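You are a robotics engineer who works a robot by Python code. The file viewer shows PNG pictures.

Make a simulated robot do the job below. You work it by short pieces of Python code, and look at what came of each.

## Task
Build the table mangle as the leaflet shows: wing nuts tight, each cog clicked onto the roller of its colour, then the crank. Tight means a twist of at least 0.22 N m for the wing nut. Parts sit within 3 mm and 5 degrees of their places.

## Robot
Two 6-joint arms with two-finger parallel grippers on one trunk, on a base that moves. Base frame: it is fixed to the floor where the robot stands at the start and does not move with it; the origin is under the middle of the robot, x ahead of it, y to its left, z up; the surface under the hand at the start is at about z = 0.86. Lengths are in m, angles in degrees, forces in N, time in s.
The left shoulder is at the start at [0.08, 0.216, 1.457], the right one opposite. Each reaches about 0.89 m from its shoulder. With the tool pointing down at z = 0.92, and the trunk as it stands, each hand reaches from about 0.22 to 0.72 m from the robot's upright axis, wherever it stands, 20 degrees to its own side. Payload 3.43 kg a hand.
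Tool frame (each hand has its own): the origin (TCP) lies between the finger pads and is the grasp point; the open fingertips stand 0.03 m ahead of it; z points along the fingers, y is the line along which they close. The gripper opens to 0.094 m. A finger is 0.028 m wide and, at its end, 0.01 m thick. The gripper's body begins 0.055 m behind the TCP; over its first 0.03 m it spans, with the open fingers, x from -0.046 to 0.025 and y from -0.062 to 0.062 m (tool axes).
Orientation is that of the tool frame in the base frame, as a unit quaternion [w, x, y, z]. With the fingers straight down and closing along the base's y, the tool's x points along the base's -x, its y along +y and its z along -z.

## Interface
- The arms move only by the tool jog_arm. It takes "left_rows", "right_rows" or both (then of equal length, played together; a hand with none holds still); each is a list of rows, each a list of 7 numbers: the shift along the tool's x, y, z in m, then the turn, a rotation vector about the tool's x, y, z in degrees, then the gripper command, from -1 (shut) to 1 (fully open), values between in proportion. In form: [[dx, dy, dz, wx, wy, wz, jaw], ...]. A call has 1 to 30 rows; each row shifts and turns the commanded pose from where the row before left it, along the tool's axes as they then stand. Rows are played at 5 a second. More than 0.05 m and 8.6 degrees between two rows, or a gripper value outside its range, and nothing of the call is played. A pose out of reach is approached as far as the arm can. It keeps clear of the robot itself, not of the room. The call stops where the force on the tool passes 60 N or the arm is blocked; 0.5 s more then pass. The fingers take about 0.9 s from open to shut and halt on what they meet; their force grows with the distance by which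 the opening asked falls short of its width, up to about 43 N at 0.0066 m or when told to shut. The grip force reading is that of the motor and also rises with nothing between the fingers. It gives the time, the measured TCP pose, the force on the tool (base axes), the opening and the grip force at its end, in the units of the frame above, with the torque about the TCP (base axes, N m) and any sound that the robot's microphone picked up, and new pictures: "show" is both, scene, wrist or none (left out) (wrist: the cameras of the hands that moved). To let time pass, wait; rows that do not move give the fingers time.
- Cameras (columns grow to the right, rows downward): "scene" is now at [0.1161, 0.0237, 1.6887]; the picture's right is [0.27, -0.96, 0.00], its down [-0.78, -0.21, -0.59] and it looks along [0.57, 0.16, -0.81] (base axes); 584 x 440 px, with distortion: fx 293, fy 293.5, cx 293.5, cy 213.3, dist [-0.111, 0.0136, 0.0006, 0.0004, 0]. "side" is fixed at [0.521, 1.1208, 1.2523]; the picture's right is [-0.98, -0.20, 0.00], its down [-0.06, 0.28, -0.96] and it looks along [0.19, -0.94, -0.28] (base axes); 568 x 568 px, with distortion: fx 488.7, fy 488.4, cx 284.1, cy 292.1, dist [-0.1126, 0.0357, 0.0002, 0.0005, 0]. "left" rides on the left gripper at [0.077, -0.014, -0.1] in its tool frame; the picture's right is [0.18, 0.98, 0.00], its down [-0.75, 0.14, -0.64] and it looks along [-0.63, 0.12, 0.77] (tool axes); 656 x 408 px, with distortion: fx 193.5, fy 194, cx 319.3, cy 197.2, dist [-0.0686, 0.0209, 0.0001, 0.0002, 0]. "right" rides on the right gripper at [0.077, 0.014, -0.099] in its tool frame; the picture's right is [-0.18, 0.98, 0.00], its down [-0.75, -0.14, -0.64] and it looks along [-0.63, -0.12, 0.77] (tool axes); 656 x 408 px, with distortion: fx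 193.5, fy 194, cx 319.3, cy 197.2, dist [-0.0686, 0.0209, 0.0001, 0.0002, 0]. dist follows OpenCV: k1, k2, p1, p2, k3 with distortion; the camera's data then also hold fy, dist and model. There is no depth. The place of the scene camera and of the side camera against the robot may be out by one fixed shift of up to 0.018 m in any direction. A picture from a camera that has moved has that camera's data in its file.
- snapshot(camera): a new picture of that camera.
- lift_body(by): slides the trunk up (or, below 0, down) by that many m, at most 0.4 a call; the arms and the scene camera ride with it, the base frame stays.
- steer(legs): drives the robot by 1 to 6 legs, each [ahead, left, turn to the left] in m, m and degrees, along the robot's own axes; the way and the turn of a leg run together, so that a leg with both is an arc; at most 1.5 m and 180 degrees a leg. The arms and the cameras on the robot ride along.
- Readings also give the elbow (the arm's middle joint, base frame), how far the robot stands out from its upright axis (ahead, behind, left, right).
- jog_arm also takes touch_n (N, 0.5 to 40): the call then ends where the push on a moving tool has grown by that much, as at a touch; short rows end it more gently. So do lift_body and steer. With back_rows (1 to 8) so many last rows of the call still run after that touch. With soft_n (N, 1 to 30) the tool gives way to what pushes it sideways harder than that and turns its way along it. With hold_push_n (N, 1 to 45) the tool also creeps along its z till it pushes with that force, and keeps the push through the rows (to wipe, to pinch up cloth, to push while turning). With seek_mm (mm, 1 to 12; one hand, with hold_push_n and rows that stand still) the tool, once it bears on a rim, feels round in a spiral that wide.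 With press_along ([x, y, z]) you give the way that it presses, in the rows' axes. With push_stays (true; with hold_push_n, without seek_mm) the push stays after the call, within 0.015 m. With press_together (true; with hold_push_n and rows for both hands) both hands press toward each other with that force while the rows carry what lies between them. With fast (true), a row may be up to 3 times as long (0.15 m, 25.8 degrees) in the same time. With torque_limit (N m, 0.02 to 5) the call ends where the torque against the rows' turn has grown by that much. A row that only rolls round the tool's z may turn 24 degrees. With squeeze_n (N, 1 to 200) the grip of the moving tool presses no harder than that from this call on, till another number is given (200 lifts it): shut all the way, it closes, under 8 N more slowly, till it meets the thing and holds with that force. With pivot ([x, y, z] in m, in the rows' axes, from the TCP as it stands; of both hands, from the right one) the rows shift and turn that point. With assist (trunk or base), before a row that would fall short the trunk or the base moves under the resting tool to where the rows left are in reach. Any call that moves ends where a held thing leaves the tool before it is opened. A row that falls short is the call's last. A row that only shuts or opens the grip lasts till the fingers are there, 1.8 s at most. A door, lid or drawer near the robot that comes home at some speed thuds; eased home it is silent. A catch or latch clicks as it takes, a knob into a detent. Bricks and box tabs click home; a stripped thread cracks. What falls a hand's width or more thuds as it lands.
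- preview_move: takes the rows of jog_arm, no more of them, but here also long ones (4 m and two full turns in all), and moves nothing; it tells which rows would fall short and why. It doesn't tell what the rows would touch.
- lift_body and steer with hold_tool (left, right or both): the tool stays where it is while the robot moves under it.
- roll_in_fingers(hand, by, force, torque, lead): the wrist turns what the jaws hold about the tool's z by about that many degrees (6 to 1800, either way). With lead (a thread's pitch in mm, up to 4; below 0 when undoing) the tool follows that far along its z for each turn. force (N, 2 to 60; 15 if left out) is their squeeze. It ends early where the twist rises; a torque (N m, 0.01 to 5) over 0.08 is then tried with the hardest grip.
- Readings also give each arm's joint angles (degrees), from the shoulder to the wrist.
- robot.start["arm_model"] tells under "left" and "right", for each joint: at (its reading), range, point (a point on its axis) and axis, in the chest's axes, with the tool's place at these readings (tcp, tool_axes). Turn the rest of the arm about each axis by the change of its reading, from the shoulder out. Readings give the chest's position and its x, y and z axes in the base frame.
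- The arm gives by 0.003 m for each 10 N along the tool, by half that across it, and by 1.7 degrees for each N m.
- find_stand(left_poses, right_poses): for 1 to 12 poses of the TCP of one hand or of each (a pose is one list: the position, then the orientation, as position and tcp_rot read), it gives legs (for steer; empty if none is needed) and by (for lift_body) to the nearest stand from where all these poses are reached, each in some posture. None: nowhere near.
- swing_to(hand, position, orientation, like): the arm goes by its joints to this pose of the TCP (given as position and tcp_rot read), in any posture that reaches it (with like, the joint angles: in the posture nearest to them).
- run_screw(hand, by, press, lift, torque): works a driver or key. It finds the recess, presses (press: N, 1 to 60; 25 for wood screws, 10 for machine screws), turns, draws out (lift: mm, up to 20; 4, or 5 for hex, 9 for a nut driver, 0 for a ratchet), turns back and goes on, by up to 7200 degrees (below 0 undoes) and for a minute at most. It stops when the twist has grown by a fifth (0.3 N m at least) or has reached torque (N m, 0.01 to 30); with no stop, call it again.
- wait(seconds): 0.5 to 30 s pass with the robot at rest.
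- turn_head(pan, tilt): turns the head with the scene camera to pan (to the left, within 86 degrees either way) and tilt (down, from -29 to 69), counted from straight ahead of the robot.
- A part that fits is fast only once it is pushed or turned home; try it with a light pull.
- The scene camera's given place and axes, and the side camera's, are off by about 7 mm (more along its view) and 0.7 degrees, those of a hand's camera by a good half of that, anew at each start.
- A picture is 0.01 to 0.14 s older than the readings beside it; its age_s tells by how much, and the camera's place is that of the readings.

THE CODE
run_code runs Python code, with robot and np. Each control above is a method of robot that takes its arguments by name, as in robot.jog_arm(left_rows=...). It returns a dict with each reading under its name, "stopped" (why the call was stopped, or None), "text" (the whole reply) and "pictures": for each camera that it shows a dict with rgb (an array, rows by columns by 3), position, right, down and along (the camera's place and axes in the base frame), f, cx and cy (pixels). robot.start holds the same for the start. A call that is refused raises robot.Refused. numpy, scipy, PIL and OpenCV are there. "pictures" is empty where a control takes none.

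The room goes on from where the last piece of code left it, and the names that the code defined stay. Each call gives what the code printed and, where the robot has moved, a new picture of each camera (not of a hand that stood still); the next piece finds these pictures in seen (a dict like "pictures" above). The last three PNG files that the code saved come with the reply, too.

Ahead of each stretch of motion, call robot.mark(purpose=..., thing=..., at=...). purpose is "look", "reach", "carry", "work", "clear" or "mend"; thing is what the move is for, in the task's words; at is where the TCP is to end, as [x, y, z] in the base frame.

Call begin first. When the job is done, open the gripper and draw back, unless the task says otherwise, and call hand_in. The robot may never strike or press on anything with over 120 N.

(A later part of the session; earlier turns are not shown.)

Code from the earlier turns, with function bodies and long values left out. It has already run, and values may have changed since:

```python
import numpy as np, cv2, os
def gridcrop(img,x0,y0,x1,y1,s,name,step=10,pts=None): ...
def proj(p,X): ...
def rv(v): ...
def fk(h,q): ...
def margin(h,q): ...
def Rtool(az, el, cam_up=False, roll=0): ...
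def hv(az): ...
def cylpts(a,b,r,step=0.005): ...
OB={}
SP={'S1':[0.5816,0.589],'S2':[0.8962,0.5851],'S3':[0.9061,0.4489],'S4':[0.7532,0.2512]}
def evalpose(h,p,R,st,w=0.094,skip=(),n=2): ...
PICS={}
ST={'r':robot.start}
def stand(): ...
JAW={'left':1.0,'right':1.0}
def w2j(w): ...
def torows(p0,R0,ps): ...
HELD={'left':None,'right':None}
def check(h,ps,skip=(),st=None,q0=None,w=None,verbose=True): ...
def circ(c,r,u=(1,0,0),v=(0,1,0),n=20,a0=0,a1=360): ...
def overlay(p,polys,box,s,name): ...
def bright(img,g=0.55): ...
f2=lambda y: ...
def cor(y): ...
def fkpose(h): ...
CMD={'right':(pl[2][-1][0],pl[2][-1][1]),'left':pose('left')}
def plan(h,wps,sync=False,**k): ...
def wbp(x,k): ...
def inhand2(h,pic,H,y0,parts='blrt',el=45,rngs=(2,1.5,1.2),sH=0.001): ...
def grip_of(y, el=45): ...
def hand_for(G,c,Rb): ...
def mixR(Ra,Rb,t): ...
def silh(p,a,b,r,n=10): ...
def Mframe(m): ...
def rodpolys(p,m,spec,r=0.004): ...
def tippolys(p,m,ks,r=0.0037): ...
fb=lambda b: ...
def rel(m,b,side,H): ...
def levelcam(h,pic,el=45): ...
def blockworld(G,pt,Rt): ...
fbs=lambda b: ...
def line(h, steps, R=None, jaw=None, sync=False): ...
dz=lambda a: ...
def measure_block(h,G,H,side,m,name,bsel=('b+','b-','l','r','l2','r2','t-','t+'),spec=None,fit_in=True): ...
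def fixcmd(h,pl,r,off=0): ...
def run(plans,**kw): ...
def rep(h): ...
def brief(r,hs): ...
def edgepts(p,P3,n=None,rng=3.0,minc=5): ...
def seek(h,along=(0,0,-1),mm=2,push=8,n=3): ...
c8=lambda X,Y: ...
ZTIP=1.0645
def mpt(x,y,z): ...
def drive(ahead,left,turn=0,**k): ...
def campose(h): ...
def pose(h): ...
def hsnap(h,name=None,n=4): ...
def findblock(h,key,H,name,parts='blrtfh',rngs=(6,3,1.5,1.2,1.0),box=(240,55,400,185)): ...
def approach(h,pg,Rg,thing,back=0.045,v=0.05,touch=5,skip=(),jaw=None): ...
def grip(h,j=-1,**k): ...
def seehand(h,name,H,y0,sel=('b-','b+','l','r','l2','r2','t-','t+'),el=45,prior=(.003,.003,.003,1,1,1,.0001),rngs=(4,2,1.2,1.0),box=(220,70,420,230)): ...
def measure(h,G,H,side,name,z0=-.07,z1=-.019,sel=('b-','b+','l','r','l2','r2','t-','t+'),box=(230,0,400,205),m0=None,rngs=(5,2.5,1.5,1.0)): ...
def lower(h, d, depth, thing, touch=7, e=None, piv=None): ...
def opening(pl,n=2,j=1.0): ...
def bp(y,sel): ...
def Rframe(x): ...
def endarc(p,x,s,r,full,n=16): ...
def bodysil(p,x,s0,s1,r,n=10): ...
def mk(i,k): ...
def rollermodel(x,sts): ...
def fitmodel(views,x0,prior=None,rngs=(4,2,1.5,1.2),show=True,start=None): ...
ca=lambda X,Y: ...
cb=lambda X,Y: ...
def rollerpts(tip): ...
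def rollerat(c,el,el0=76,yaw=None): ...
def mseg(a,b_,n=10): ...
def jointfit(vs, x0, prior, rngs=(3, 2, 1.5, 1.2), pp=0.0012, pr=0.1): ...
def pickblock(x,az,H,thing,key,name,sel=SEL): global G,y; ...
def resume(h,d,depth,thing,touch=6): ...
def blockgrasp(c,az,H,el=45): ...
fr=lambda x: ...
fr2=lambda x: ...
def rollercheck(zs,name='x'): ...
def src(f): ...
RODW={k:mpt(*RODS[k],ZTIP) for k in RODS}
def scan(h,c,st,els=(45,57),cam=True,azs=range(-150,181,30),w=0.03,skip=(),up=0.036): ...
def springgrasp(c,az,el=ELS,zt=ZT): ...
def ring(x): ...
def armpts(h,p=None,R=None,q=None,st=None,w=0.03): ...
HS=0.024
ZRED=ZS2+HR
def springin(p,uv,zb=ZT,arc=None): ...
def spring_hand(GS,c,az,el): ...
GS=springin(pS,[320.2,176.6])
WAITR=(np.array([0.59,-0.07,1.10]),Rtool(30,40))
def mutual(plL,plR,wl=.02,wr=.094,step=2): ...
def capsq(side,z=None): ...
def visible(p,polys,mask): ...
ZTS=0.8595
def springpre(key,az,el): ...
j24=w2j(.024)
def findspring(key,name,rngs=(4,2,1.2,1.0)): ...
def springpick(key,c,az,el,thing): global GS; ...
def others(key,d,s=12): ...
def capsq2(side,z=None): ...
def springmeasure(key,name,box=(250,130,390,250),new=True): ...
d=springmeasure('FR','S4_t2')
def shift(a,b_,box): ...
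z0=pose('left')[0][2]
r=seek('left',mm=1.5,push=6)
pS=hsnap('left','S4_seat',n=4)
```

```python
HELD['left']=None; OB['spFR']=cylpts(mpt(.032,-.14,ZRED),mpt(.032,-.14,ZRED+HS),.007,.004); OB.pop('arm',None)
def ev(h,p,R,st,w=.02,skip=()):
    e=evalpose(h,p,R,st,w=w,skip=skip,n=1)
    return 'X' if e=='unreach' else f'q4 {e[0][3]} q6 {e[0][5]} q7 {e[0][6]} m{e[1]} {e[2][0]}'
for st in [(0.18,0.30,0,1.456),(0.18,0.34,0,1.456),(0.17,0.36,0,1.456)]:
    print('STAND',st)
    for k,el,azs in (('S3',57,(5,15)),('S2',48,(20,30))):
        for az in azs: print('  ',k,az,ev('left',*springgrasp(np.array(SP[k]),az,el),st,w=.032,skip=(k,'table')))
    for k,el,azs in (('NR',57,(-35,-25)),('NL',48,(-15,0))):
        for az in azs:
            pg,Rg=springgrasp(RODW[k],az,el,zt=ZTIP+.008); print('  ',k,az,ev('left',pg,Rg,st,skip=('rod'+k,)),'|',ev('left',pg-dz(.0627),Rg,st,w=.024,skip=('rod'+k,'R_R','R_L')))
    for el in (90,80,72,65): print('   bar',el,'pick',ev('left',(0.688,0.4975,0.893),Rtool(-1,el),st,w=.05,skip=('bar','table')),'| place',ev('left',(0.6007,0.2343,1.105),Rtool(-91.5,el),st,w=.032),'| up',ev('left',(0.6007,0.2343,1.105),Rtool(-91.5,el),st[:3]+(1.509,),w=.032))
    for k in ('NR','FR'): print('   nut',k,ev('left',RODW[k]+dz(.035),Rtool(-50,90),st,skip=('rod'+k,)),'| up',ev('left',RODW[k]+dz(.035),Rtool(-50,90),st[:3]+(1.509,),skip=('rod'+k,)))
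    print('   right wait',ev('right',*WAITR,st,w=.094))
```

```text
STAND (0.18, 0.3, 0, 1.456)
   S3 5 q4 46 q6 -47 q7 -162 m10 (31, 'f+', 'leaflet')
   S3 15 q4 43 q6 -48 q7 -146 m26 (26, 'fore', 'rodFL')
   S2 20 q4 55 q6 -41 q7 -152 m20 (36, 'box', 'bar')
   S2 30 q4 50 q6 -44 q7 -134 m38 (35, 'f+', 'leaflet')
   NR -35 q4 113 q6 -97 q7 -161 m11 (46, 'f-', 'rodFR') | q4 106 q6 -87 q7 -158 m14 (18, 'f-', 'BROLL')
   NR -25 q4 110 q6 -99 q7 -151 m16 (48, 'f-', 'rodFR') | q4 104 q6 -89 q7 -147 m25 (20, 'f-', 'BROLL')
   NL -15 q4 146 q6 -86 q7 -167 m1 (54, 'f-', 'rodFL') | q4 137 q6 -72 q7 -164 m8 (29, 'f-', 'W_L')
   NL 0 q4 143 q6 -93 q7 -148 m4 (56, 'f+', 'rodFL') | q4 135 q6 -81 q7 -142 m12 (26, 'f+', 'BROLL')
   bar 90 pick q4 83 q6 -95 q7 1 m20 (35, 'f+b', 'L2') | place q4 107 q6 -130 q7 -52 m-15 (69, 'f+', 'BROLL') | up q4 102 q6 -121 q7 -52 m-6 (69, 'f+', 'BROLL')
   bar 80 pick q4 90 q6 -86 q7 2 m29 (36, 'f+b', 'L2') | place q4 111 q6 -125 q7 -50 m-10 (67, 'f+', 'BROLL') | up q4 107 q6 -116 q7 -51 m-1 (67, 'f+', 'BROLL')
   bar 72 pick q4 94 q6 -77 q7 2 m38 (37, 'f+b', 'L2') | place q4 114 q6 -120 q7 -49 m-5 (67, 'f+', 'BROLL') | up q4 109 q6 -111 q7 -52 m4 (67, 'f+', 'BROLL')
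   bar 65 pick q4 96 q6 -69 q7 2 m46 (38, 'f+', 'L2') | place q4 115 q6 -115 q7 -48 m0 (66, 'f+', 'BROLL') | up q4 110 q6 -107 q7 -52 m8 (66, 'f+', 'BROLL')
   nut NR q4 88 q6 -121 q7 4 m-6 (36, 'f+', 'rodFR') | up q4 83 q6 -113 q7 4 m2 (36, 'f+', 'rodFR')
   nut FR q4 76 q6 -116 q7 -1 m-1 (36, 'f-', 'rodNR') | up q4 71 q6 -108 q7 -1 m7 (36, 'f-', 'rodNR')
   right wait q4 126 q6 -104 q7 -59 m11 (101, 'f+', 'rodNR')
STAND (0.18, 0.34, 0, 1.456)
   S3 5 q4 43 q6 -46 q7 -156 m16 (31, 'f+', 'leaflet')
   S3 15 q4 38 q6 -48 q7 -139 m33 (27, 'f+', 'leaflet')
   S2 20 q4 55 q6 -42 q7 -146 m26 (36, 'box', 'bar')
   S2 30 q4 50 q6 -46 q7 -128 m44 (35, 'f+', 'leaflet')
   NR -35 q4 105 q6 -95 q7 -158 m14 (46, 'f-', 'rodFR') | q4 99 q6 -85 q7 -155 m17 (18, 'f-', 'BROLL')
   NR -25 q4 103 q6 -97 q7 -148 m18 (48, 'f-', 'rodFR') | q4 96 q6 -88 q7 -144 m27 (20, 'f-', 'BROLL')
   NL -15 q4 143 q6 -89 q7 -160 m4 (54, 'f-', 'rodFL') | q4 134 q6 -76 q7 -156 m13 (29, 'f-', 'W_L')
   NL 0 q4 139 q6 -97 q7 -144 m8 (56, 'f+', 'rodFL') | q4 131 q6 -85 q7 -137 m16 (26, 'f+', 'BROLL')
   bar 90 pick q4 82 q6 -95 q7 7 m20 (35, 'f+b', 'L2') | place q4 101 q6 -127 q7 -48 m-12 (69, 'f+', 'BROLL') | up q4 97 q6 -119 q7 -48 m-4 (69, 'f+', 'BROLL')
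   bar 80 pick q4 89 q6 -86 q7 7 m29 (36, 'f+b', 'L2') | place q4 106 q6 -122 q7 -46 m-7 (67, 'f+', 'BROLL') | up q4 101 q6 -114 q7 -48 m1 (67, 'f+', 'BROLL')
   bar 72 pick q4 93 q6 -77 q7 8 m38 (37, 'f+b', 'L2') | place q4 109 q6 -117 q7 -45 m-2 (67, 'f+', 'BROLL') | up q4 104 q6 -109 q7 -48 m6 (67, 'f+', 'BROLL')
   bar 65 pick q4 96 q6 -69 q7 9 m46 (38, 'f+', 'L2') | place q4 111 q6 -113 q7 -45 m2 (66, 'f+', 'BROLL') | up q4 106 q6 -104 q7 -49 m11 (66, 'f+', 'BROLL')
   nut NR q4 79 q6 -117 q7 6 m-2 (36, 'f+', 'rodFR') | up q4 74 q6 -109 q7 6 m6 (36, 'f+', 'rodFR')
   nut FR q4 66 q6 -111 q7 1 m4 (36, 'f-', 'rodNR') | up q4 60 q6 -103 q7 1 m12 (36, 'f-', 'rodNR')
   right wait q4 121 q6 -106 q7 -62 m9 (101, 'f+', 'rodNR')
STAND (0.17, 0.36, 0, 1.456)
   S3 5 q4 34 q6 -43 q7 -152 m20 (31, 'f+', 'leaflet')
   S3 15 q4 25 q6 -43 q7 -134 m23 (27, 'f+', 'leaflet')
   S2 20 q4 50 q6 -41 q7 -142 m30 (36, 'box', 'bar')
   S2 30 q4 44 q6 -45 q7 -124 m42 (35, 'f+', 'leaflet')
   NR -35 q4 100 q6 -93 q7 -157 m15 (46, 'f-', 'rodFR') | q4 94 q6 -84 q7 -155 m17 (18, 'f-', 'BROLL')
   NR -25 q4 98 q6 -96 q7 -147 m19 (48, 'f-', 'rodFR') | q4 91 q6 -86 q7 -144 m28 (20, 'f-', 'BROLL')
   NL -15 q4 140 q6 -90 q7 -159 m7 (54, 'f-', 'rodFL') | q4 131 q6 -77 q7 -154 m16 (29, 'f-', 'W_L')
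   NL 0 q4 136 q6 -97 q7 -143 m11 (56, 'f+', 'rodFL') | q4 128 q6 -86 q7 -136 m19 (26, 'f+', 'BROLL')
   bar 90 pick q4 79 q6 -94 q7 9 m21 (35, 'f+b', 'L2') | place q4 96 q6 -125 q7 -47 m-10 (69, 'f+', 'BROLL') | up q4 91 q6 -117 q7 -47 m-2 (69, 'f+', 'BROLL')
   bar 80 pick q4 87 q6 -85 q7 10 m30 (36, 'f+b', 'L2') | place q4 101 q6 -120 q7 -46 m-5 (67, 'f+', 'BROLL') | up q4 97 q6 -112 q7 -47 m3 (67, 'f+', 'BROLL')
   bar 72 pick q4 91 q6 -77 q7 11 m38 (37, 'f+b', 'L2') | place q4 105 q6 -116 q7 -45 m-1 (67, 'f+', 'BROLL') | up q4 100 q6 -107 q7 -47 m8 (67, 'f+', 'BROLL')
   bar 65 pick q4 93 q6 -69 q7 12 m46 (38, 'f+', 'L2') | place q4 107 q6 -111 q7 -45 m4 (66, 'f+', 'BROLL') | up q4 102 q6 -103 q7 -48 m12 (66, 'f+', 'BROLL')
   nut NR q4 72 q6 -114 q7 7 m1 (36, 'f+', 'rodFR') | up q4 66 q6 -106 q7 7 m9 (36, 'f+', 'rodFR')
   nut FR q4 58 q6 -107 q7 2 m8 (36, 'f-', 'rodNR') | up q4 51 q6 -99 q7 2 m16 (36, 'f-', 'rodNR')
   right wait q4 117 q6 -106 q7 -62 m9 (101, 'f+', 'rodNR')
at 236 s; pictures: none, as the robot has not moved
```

```python
p0,R0=pose('left'); DRV=np.array([0.005,0.265,0]); Rg=Rtool(10,57,cam_up=True); pmid=np.array([0.86,0.435,1.06])-DRV
JAW['left']=j24
plL=opening(plan('left',[(p0+dz(.075)+0.014*hv(-8),R0,j24,0.11),(pmid,Rg,w2j(.032))],sync=True),n=2,j=j24); JAW['left']=-1.
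check('left',plL[2][:5],skip=('spFR',)); q=check('left',plL[2][5:])
st0=stand()
for f in np.linspace(0,1,7):
    st=(st0[0]+f*DRV[0],st0[1]+f*DRV[1],0,st0[3]); print(round(f,2),ev('left',pmid+f*DRV,Rg,st,w=.032),'|',ev('right',*WAITR,st,w=.094))
```

```text
left rows 5 ikerr 0.0000 margin 13 maxdq 3 q [-35, 5, 0, 122, -12, -102, -158] [(7, 'f-', 'R_R', 0), (8, 'f-', 'rodFR', 4), (15, 'box', 'rodNR', 0), (20, 'f-', 'BROLL', 0)]
left rows 12 ikerr 0.0000 margin 8 maxdq 9 q [-17, 29, 0, 81, -15, -80, -154] [(8, 'f+', 'rodFR', 0), (33, 'f+', 'spFR', 0), (54, 'f+b', 'rodNR', 0), (70, 'f-', 'R_R', 1), (100, 'elb', 'BROLL', 11)]
0.0 q4 81 q6 -80 q7 -154 m18 (88, 'elb', 'rodNR') | q4 140 q6 -78 q7 -31 m7 (101, 'f+', 'rodNR')
0.17 q4 81 q6 -80 q7 -154 m18 (92, 'elb', 'rodNL') | q4 139 q6 -84 q7 -40 m8 (101, 'f+', 'rodNR')
0.33 q4 81 q6 -80 q7 -154 m18 (62, 'elb', 'rodNL') | q4 137 q6 -90 q7 -47 m10 (101, 'f+', 'rodNR')
0.5 q4 81 q6 -80 q7 -154 m18 (41, 'elb', 'rodNL') | q4 133 q6 -95 q7 -52 m14 (101, 'f+', 'rodNR')
0.67 q4 81 q6 -80 q7 -154 m18 (37, 'elb', 'rodNL') | q4 129 q6 -100 q7 -56 m15 (101, 'f+', 'rodNR')
0.83 q4 81 q6 -80 q7 -154 m18 (51, 'elb', 'rodNL') | q4 124 q6 -104 q7 -59 m11 (101, 'f+', 'rodNR')
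1.0 q4 81 q6 -80 q7 -154 m18 (77, 'elb', 'rodNL') | q4 118 q6 -106 q7 -62 m9 (101, 'f+', 'rodNR')
at 236 s; pictures: none, as the robot has not moved
```

```python
pmid=np.array([0.86,0.435,1.075])-DRV; JAW['left']=j24
plL=opening(plan('left',[(p0+dz(.075)+0.014*hv(-8),R0,j24,0.11),(pmid,Rg,w2j(.032))],sync=True),n=2,j=j24); JAW['left']=-1.
robot.mark(purpose='clear',thing='second spring',at=pmid.tolist())
r=run({'left':plL})
others('FR',np.array([0,0,-.0547]))
if not r['stopped']:
    robot.mark(purpose='reach',thing='third spring',at=(pmid+DRV).tolist())
    r=drive(DRV[0],DRV[1],0,hold_tool='right'); brief(r,['left','right'])
    pS=hsnap('left','S3_far',n=4); gridcrop(bright(pS['rgb'],.8),180,80,460,230,4,'a.png',pts=proj(pS,[np.r_[SP['S3'],ZTS+.023],np.r_[SP['S2'],ZTS+.023]]))
```

```text
left p [0.855, 0.1713, 1.0714] F [0.2, -0.4, 1.2] T [0.05, -0.02, 0.03] w 0.0318 gf 0.1 q [-17.4, 30.0, 0.0, 81.8, -14.6, -82.6, -154.9]
t 240.9 stopped None chest [0.1706, 0.09, 1.4569] {}
   left cam [0.8558 0.1717 1.0722] err mm [ 0.8  1.7 -2.8] rot [ 0.32  0.58 -0.17]
px per mm x [-0.46 -0.02] y [-0.05  0.08]
px per mm x [-0.71  0.25] y [ 0.54 -0.02]
drive None [0.1712, 0.354, 0.0] [0.1732, 0.354, 1.4573]
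left [0.8598 0.4347 1.072 ] [0.8604 0.4339 1.0714]
   right cam [ 0.5872 -0.0719  1.1003] err mm [-2.8 -1.9  0.3] rot [ 0.36 -0.19  0.24]
left p [0.8604, 0.4339, 1.0714] F [-0.4, 0.9, 0.7] T [-0.02, 0.0, 0.02] w 0.0318 gf 0.1 q [-17.4, 30.0, 0.0, 81.8, -14.6, -82.6, -154.9]
right p [0.5876, -0.0717, 1.0995] F [-0.4, 0.1, 0.8] T [0.04, -0.02, 0.03] w 0.0938 gf 0.0 q [55.9, 3.9, 0.0, 117.4, 53.4, -106.8, -62.7]
t 246.6 stopped None chest [0.1732, 0.354, 1.4573] {}
at 247 s; pictures: scene, left, side, b.png, a.png
```

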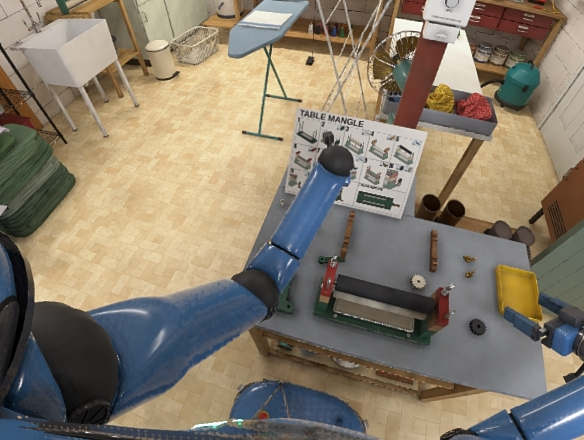

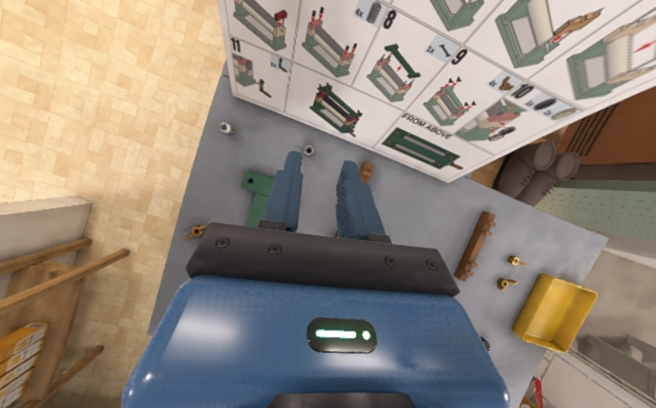

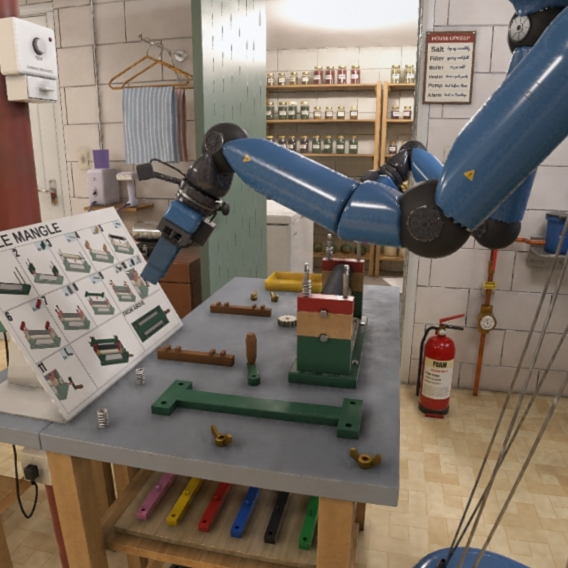

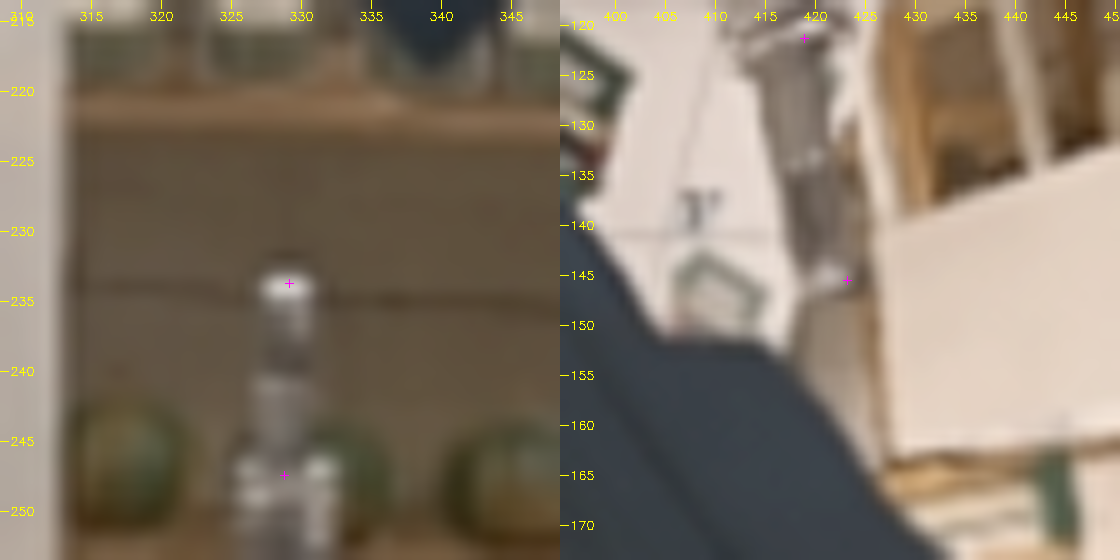

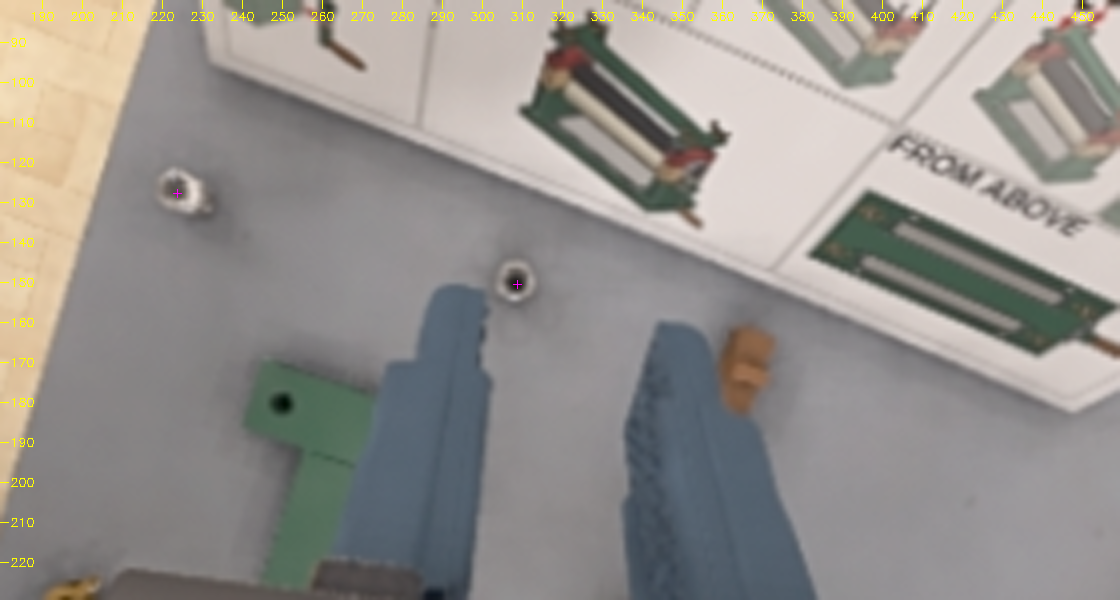

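```python
def springpick(key,c,az,el,thing):
    global GS
    SP[key]=list(c); pg,Rg=springgrasp(np.array(c),az,el)
    pl=plan('left',[(pg+dz(.03)-0.005*hv(az),Rg,None,0.15),(pg,Rg,None,0.07)],sync=True,blend=0.4); check('left',pl[2],skip=(key,))
    robot.mark(purpose='reach',thing=thing,at=pg.tolist()); r=run({'left':pl})
    c2,p=findspring(key,key+'_in'); pt,Rt=pose('left'); GS=(Rt.T@(np.r_[c2,ZTS]-pt),Rt.T@np.array([0,0,1.])); print('in hand',GS[0].round(4))
    if abs(GS[0][1])>0.003: print('off centre, not closed'); return False
    r=grip('left',squeeze_n=20); GS[0][1]=0.0002
    p=hsnap('left',key+'_held',n=6); pt,Rt=pose('left'); pb=dict(p); pb['rgb']=bright(p['rgb'],.7)
    overlay(pb,[circ(pt+Rt@(GS[0]+GS[1]*.023),.0072,n=20)],(290,150,350,210),14,'a.png')
    HELD['left']=cylpts(GS[0],GS[0]+HS*GS[1],.007,.003); OB.pop(key); return True
CMD['right']=pose('right')
c,pS=findspring('S3','S3_pre')
e_=evalpose('left',*springgrasp(c,10,57),stand(),w=.032,skip=('S3','table'),n=3); print(e_)
if e_!='unreach' and e_[1]>8 and e_[2][0][0]>12: print(springpick('S3',c,10,57,'third spring'))
```

```text
fit [0.9072 0.4499 0.8825 0.0077] n 28 med res px 0.14 sd [0.0001 0.0001 0.0001 0.0001]
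ring match [0.9071 0.4499 0.8825] 51 moved mm [1.1 1. ]
([-15, 40, 0, 33, -19, -44, -145], 27, [(28, 'f+', 'leaflet'), (35, 'f-', 'leaflet'), (40, 'f-b', 'bar')])
left rows 10 ikerr 0.0000 margin 17 maxdq 8 q [-15, 40, 0, 33, -19, -44, -145] [(5, 'f+', 'table', 9), (28, 'f+', 'leaflet', 9), (40, 'f-b', 'bar', 9), (50, 'fore', 'rodFL', 6), (65, 'elb', 'rodNL', 5)]
left p [0.8957, 0.448, 0.8989] F [0.7, -0.2, 0.1] T [-0.01, -0.01, 0.0] w 0.0318 gf 0.1 q [-14.9, 39.4, 0.0, 33.4, -19.1, -43.9, -145.0]
t 249.1 stopped None chest [0.1734, 0.3536, 1.4573] {}
   left cam [0.8957 0.4477 0.8994] err mm [ 0.5 -0.1  0.6] rot [-0.01  0.01 -0.23]
fit [0.907  0.4486 0.8825 0.0074] n 25 med res px 0.37 sd [0.0001 0.0001 0.0001 0.0001]
ring match [0.9072 0.4484 0.8825] 44 moved mm [-0.1 -1.3]
in hand [-0.0122  0.001   0.0396]
left p [0.8959, 0.4477, 0.8994] F [-0.3, -0.1, 1.5] T [-0.04, -0.02, -0.01] w 0.0139 gf 16.9 q [-15.0, 39.5, 0.0, 33.3, -19.4, -44.0, -144.4]
t 250.7 stopped None chest [0.1733, 0.354, 1.4569] {'left_mean force': [-0.08, -0.03, 0.28], 'right_mean force': [0.08, -0.21, 0.0]}
True
at 251 s; pictures: scene, left, side, a.png
```

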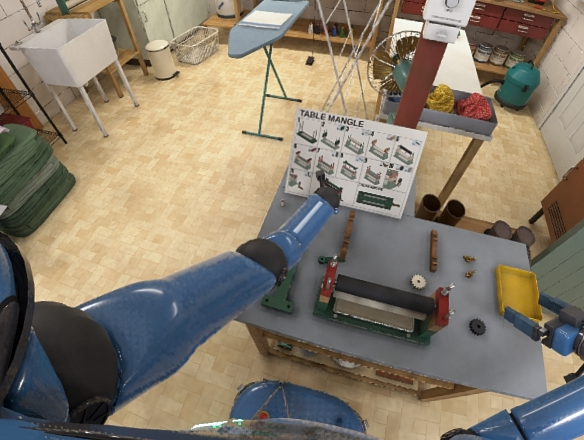

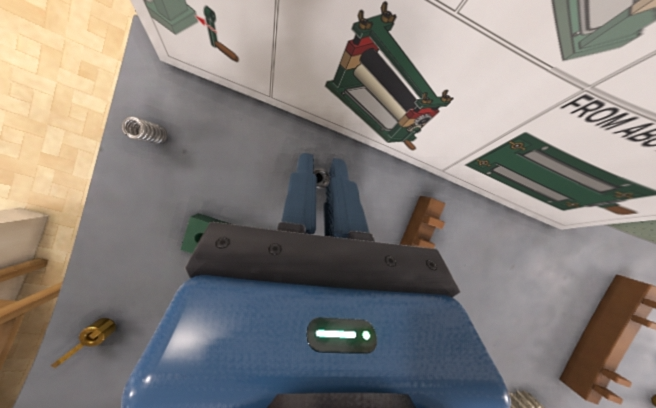

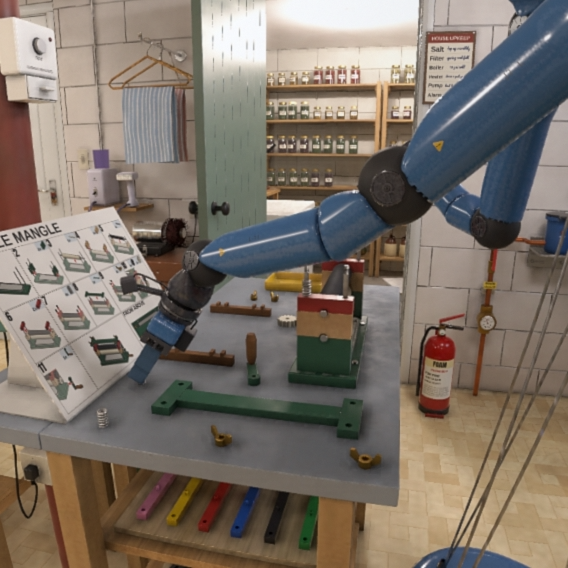

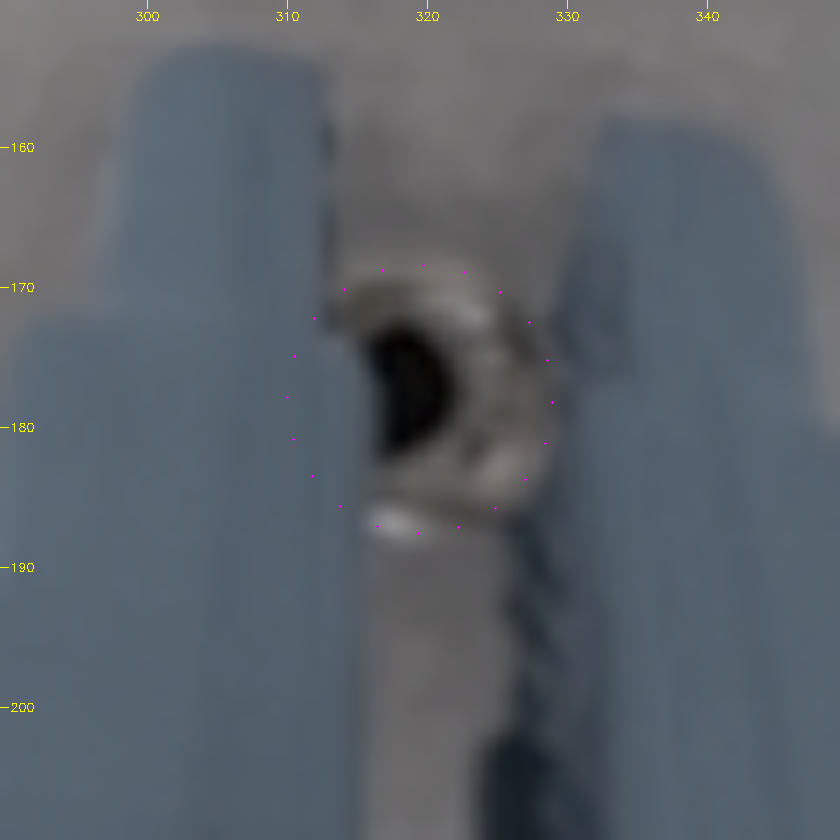

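```python
OB['arm']=armpts('right',w=.094)
p0,R0=CMD['left']; pH,RH=spring_hand(GS,RODW['NR']+dz(.008),-30,57)
plL=plan('left',[(p0+dz(.05)+[-0.008,0,0],R0,None,0.12),([0.80,0.37,1.09],Rtool(-2,57,cam_up=True)),([0.62,0.18,1.13],Rtool(-24,57,cam_up=True)),(pH+[0.006,0.02,0.012],RH),(pH,RH,None,0.06)],sync=True)
check('left',plL[2][1:],w=.014); print(evalpose('left',pH-dz(.0627),RH,stand(),w=.024,skip=('rodNR','R_R'),n=3))
```

```text
left rows 23 ikerr 0.0000 margin 11 maxdq 9 q [-63, 23, 0, 101, -18, -95, -153] [(9, 'held', 'rodNR', 22), (22, 'f+', 'table', 0), (39, 'f+', 'leaflet', 0), (48, 'f-', 'rodFR', 22), (49, 'fore', 'rodFL', 0)]
([-63, 19, 0, 94, -18, -86, -150], 22, [(20, 'f-', 'BROLL'), (31, 'f+', 'W_R'), (31, 'f-', 'W_R')])
at 251 s; pictures: none, as the robot has not moved
```

```python
robot.mark(purpose='carry',thing='third spring',at=pH.tolist())
r=run({'left':plL})
d=springmeasure('NR','S3_over',box=(250,100,390,230))
others('NR',d)
```

```text
left p [0.5912, 0.1553, 1.1251] F [0.2, -0.3, -0.1] T [0.0, -0.02, 0.01] w 0.0139 gf 17.3 q [-57.1, 20.7, 0.0, 107.4, -16.2, -98.2, -156.6]
t 255.2 stopped None chest [0.1738, 0.3543, 1.4569] {'left hand out of reach, approached as far as the arm can': "row 20 (row 20: the arm would meet the robot's body; short by 0.024 m and 2.0 degrees)"}
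   left cam [0.5911 0.1551 1.1262] err mm [35.6 54.  13.8] rot [-0.03 -0.24  3.01]
fit [0.0016 0.001 ] n 103 med res px 0.16 sd [0.0001 0.0001]
spring bottom - rod tip mm [34.46 53.52 21.88] by pose alone [36.07 54.51 21.88] tilt [-0.24  0.02]
px per mm x [-0.47 -0.02] y [-0.02  0.08]
px per mm x [-1.21  0.41] y [0.56 0.02]
at 255 s; pictures: scene, left, side, a.png, b.png
```

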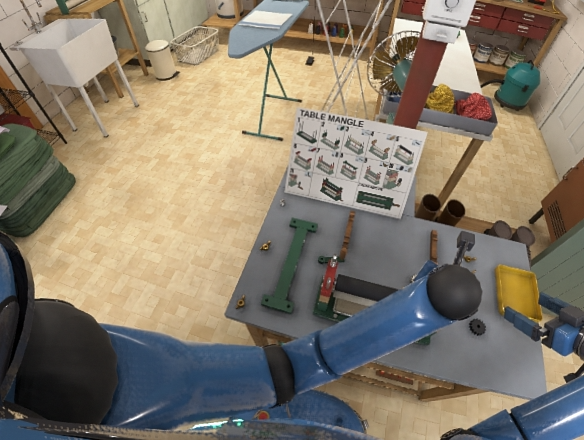

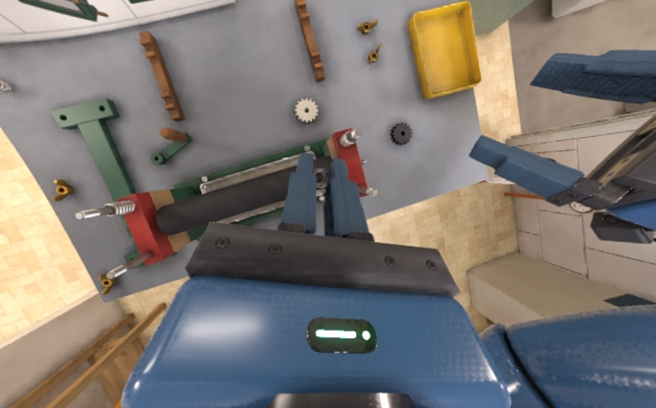

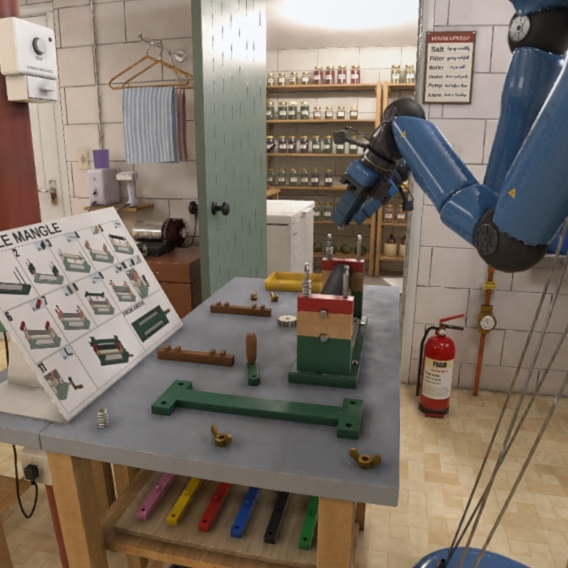

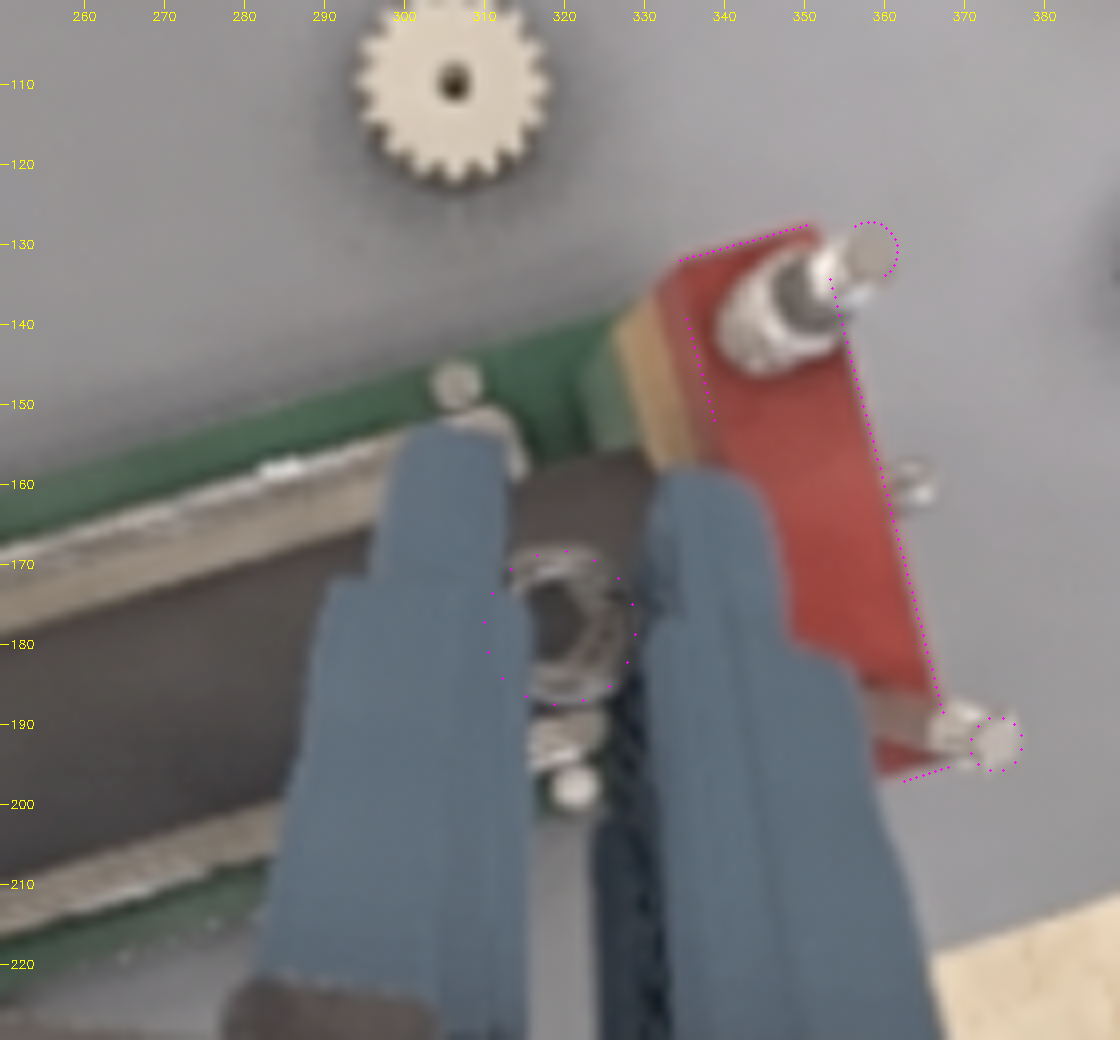

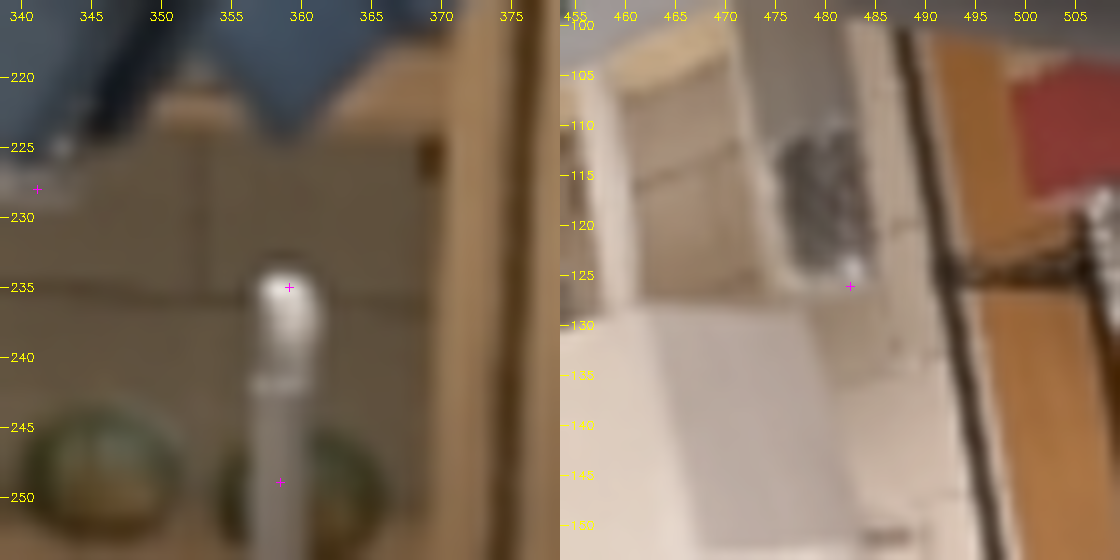

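```python
CMD['left']=pose('left')
def pv(h,poses,st=None,full=False):
    s0=stand(); off=np.zeros(3) if st is None else np.array([s0[0]-st[0],s0[1]-st[1],s0[3]-st[3]])
    p0,R0=CMD[h]; ps=[(np.array(p)+off,R,JAW[h]) for p,R in poses]
    t=robot.preview_move(**{h+'_rows':torows(p0,R0,ps)})['text']
    return t if full else ('ok' if t.startswith('every') else t[:170])
for az in (-30,-38,-44):
    pH,RH=spring_hand(GS,RODW['NR']+dz(.008),az,57); print('NR',az,pv('left',[(pH,RH),(pH-dz(.063),RH)],full=True))
for az in (-15,-5,5):
    pH,RH=spring_hand(GS,RODW['NL']+dz(.008),az,57); print('NL',az,ev('left',pH,RH,stand()),pv('left',[(pH,RH),(pH-dz(.063),RH)]))
pH,RH=spring_hand(GS,RODW['NR']+dz(.008),-30,57)
for st in [(0.173,0.30,0,1.457),(0.173,0.26,0,1.457),(0.14,0.354,0,1.457),(0.11,0.354,0,1.457),(0.14,0.32,0,1.457),(0.173,0.354,0,1.509)]:
    print(st,evalpose('left',pH-dz(.063),RH,st)[0],pv('left',[(pH,RH),(pH-dz(.063),RH)],st))
```

```text
NR -30 left hand would fall short: row 1, 2 (row 1: the arm would meet the robot's body; short by 0.066 m and 4.0 degrees; no clear posture reaches the last pose from here; it does with the base -0.1 m ahead and 0.0 to the left; it does with the tool turned by [-22.0, 13.0, -16.0] degrees about the base axes; with assist the robot looks for a place from which the rows are in reach)
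NR -38 left hand would fall short: row 1, 2 (row 1: the arm would meet the robot's body; short by 0.065 m and 12.0 degrees; no clear posture reaches the last pose from here; it does with the base -0.1 m ahead and 0.0 to the left; it does with the tool turned by [-10.0, 8.0, -8.0] degrees about the base axes; with assist the robot looks for a place from which the rows are in reach)
NR -44 left hand would fall short: row 1, 2 (row 1: the arm would meet the robot's body; short by 0.064 m and 18.0 degrees; no clear posture reaches the last pose from here; it does with the base 0.0 m ahead and -0.1 to the left; it does with the tool turned by [-14.0, -1.0, -6.0] degrees about the base axes; with assist the robot looks for a place from which the rows are in reach)
NL -15 q4 139 q6 -102 q7 -162 m8 (17, 'f+', 'rodNL') ok
NL -5 q4 137 q6 -105 q7 -152 m10 (17, 'f+', 'rodNL') ok
NL 5 q4 135 q6 -109 q7 -143 m6 (17, 'f+', 'rodNL') ok
(0.173, 0.3, 0, 1.457) [-60, 12, 0, 104, -16, -88, -153] left hand would fall short: row 1, 2 (row 1: the arm would meet the robot's body; short by 0.038 m and 3.0 degrees; no clear posture reaches the last pose from here; it d
(0.173, 0.26, 0, 1.457) [-57, 7, 0, 111, -14, -89, -156] left hand would fall short: row 1, 2 (row 1: the arm would meet the robot's body; short by 0.054 m and 3.0 degrees; no clear posture reaches the last pose from here; it d
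(0.14, 0.354, 0, 1.457) [-60, 22, 0, 91, -16, -83, -152] left hand would fall short: row 1, 2 (row 1: the arm would meet the robot's body; short by 0.056 m and 4.0 degrees; no clear posture reaches the last pose from here; it d
(0.11, 0.354, 0, 1.457) [-57, 24, 0, 87, -14, -81, -155] left hand would fall short: row 1, 2 (row 1: the arm would meet the robot's body; short by 0.056 m and 3.0 degrees; no clear posture reaches the last pose from here; it d
(0.14, 0.32, 0, 1.457) [-58, 17, 0, 97, -15, -85, -155] left hand would fall short: row 1, 2 (row 1: the arm would meet the robot's body; short by 0.024 m and 3.0 degrees; no clear posture reaches the last pose from here; it d
(0.173, 0.354, 0, 1.509) [-63, 18, 0, 87, -18, -77, -147] left hand would fall short: row 1, 2 (row 1: the arm would meet the robot's body; short by 0.092 m and 4.0 degrees; no clear posture reaches the last pose from here; it d
at 255 s; pictures: scene, side
```

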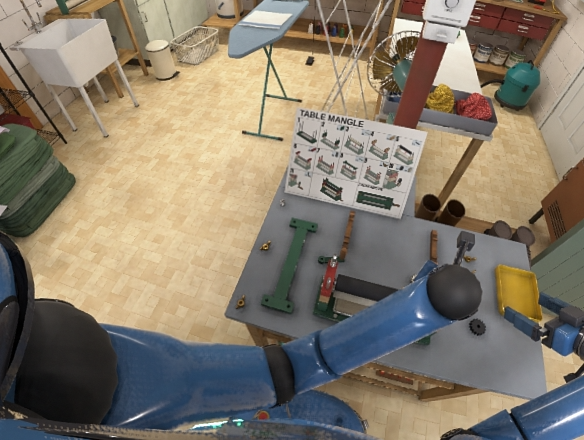

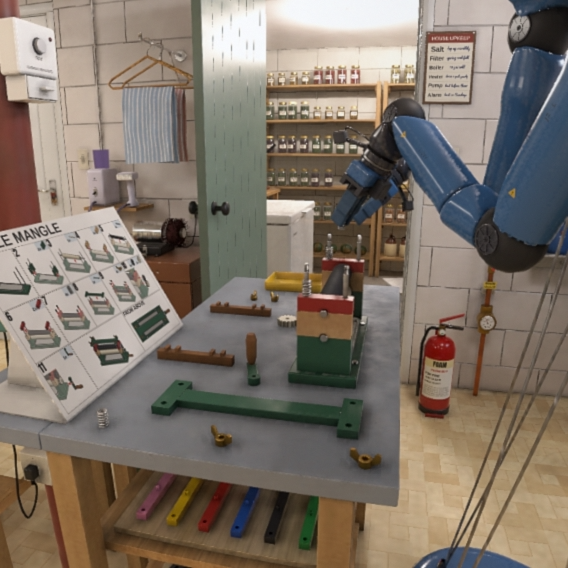

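```python
def posefromq(h,q,st=None):
    st=st or stand(); o=fk(h,np.array(q,float)); Rb=rv([0,0,st[2]]); return Rb@o[0]+[st[0],st[1],st[3]],Rb@o[1]
print(posefromq('left',ST['r']['left_joint angles'])[0],pose('left')[0])
for q2,q4,q6 in [(5,115,-90),(20,100,-95),(35,75,-105),(48,55,-100)]:
    out=[]
    for q1 in (-46,-50,-52,-54,-56,-58,-62):
        a=posefromq('left',[-35,q2,0,q4,-15,q6,-150]); b=posefromq('left',[q1,q2,0,q4,-15,q6,-150]); out.append((q1,pv('left',[a,b])[:2]))
    print(q2,q4,out)
```

```text
[0.5904 0.1534 1.1266] [0.5911 0.1551 1.1262]
5 115 [(-46, 'ok'), (-50, 'ok'), (-52, 'ok'), (-54, 'ok'), (-56, 'ok'), (-58, 'le'), (-62, 'le')]
20 100 [(-46, 'ok'), (-50, 'ok'), (-52, 'ok'), (-54, 'ok'), (-56, 'ok'), (-58, 'le'), (-62, 'le')]
35 75 [(-46, 'ok'), (-50, 'ok'), (-52, 'ok'), (-54, 'ok'), (-56, 'ok'), (-58, 'le'), (-62, 'le')]
48 55 [(-46, 'ok'), (-50, 'ok'), (-52, 'ok'), (-54, 'ok'), (-56, 'le'), (-58, 'le'), (-62, 'le')]
at 255 s; pictures: scene, side
```

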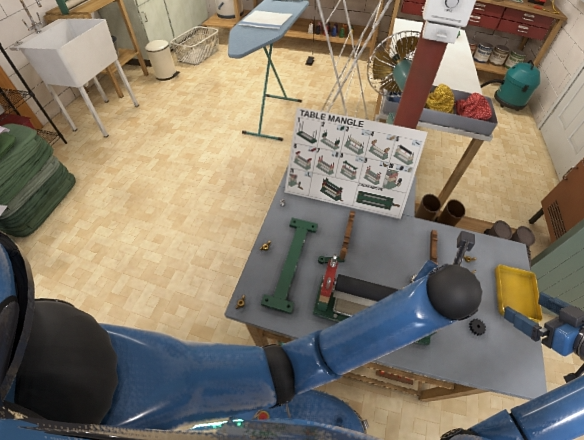

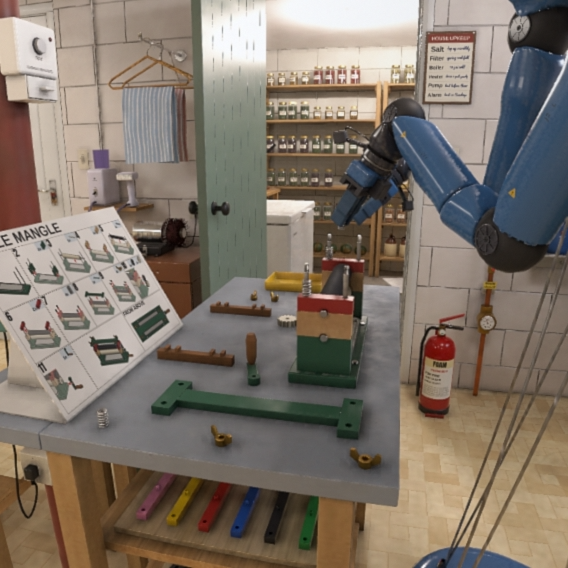

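```python
_margin0=globals().get('_margin0',margin)
def margin(h,q): return min(_margin0(h,q),q[0]+55)
def go(plans,purpose,thing,**kw):
    rows={h:torows(*pl) for h,pl in plans.items()}; n=max(len(x) for x in rows.values())
    for h in rows: rows[h]+= [[0,0,0,0,0,0,rows[h][-1][6]]]*(n-len(rows[h]))
    k=int(np.ceil(n/30)); pr={}
    for h,pl in plans.items():
        ps=pl[2]+[pl[2][-1]]*(n-len(pl[2])); ps=ps[::-1][::k][::-1]; pr[h+'_rows']=torows(pl[0],pl[1],ps)
    t=robot.preview_move(**pr)['text']
    if not t.startswith('every'): print('NOT RUN:',t[:500]); return None
    h=list(plans)[0]; robot.mark(purpose=purpose,thing=thing,at=plans[h][2][-1][0].tolist()); return run(plans,**kw)
pH,RH=spring_hand(GS,RODW['NL']+dz(.008),-8,57)
plL=plan('left',[(pH+[0.008,-0.03,0.012],RH),(pH,RH,None,0.06)],sync=True)
check('left',plL[2],w=.014); print(evalpose('left',pH-dz(.0627),RH,stand(),w=.024,skip=('rodNL','R_L'),n=3))
r=go({'left':plL},'carry','third spring')
if r:
    d=springmeasure('NL','S3_over',box=(250,100,390,230)); others('NL',d)
```

```text
left rows 12 ikerr 0.0000 margin -2 maxdq 5 q [-42, -4, 0, 138, -18, -104, -155] [(9, 'held', 'rodNL', 11), (52, 'f-', 'rodFL', 8), (56, 'f+', 'rodNR', 0), (60, 'f+', 'rodFR', 0), (70, 'f+', 'R_L', 11)]
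([-42, -10, 0, 130, -18, -92, -151], 13, [(27, 'f+', 'BROLL'), (31, 'f+', 'W_L'), (31, 'f-', 'W_L')])
left p [0.5608, 0.3731, 1.1128] F [0.3, 1.3, -0.2] T [-0.01, 0.0, -0.01] w 0.0139 gf 16.4 q [-42.7, -3.8, 0.0, 137.5, -18.7, -105.0, -155.1]
t 258.0 stopped None chest [0.1734, 0.354, 1.4569] {}
   left cam [0.5608 0.3736 1.1131] err mm [-0.4 -3.3  0.7] rot [ 0.28  0.16 -0.16]
fit [-0.0006 -0.0003] n 97 med res px 0.26 sd [0.0001 0.0001]
spring bottom - rod tip mm [ 0.1  -2.82  8.7 ] by pose alone [-0.5  -3.11  8.7 ] tilt [ 0.16 -0.28]
px per mm x [-0.63 -0.03] y [-0.05  0.14]
px per mm x [-1.11  0.27] y [ 0.23 -0.  ]
at 258 s; pictures: scene, left, side, a.png, b.png
```

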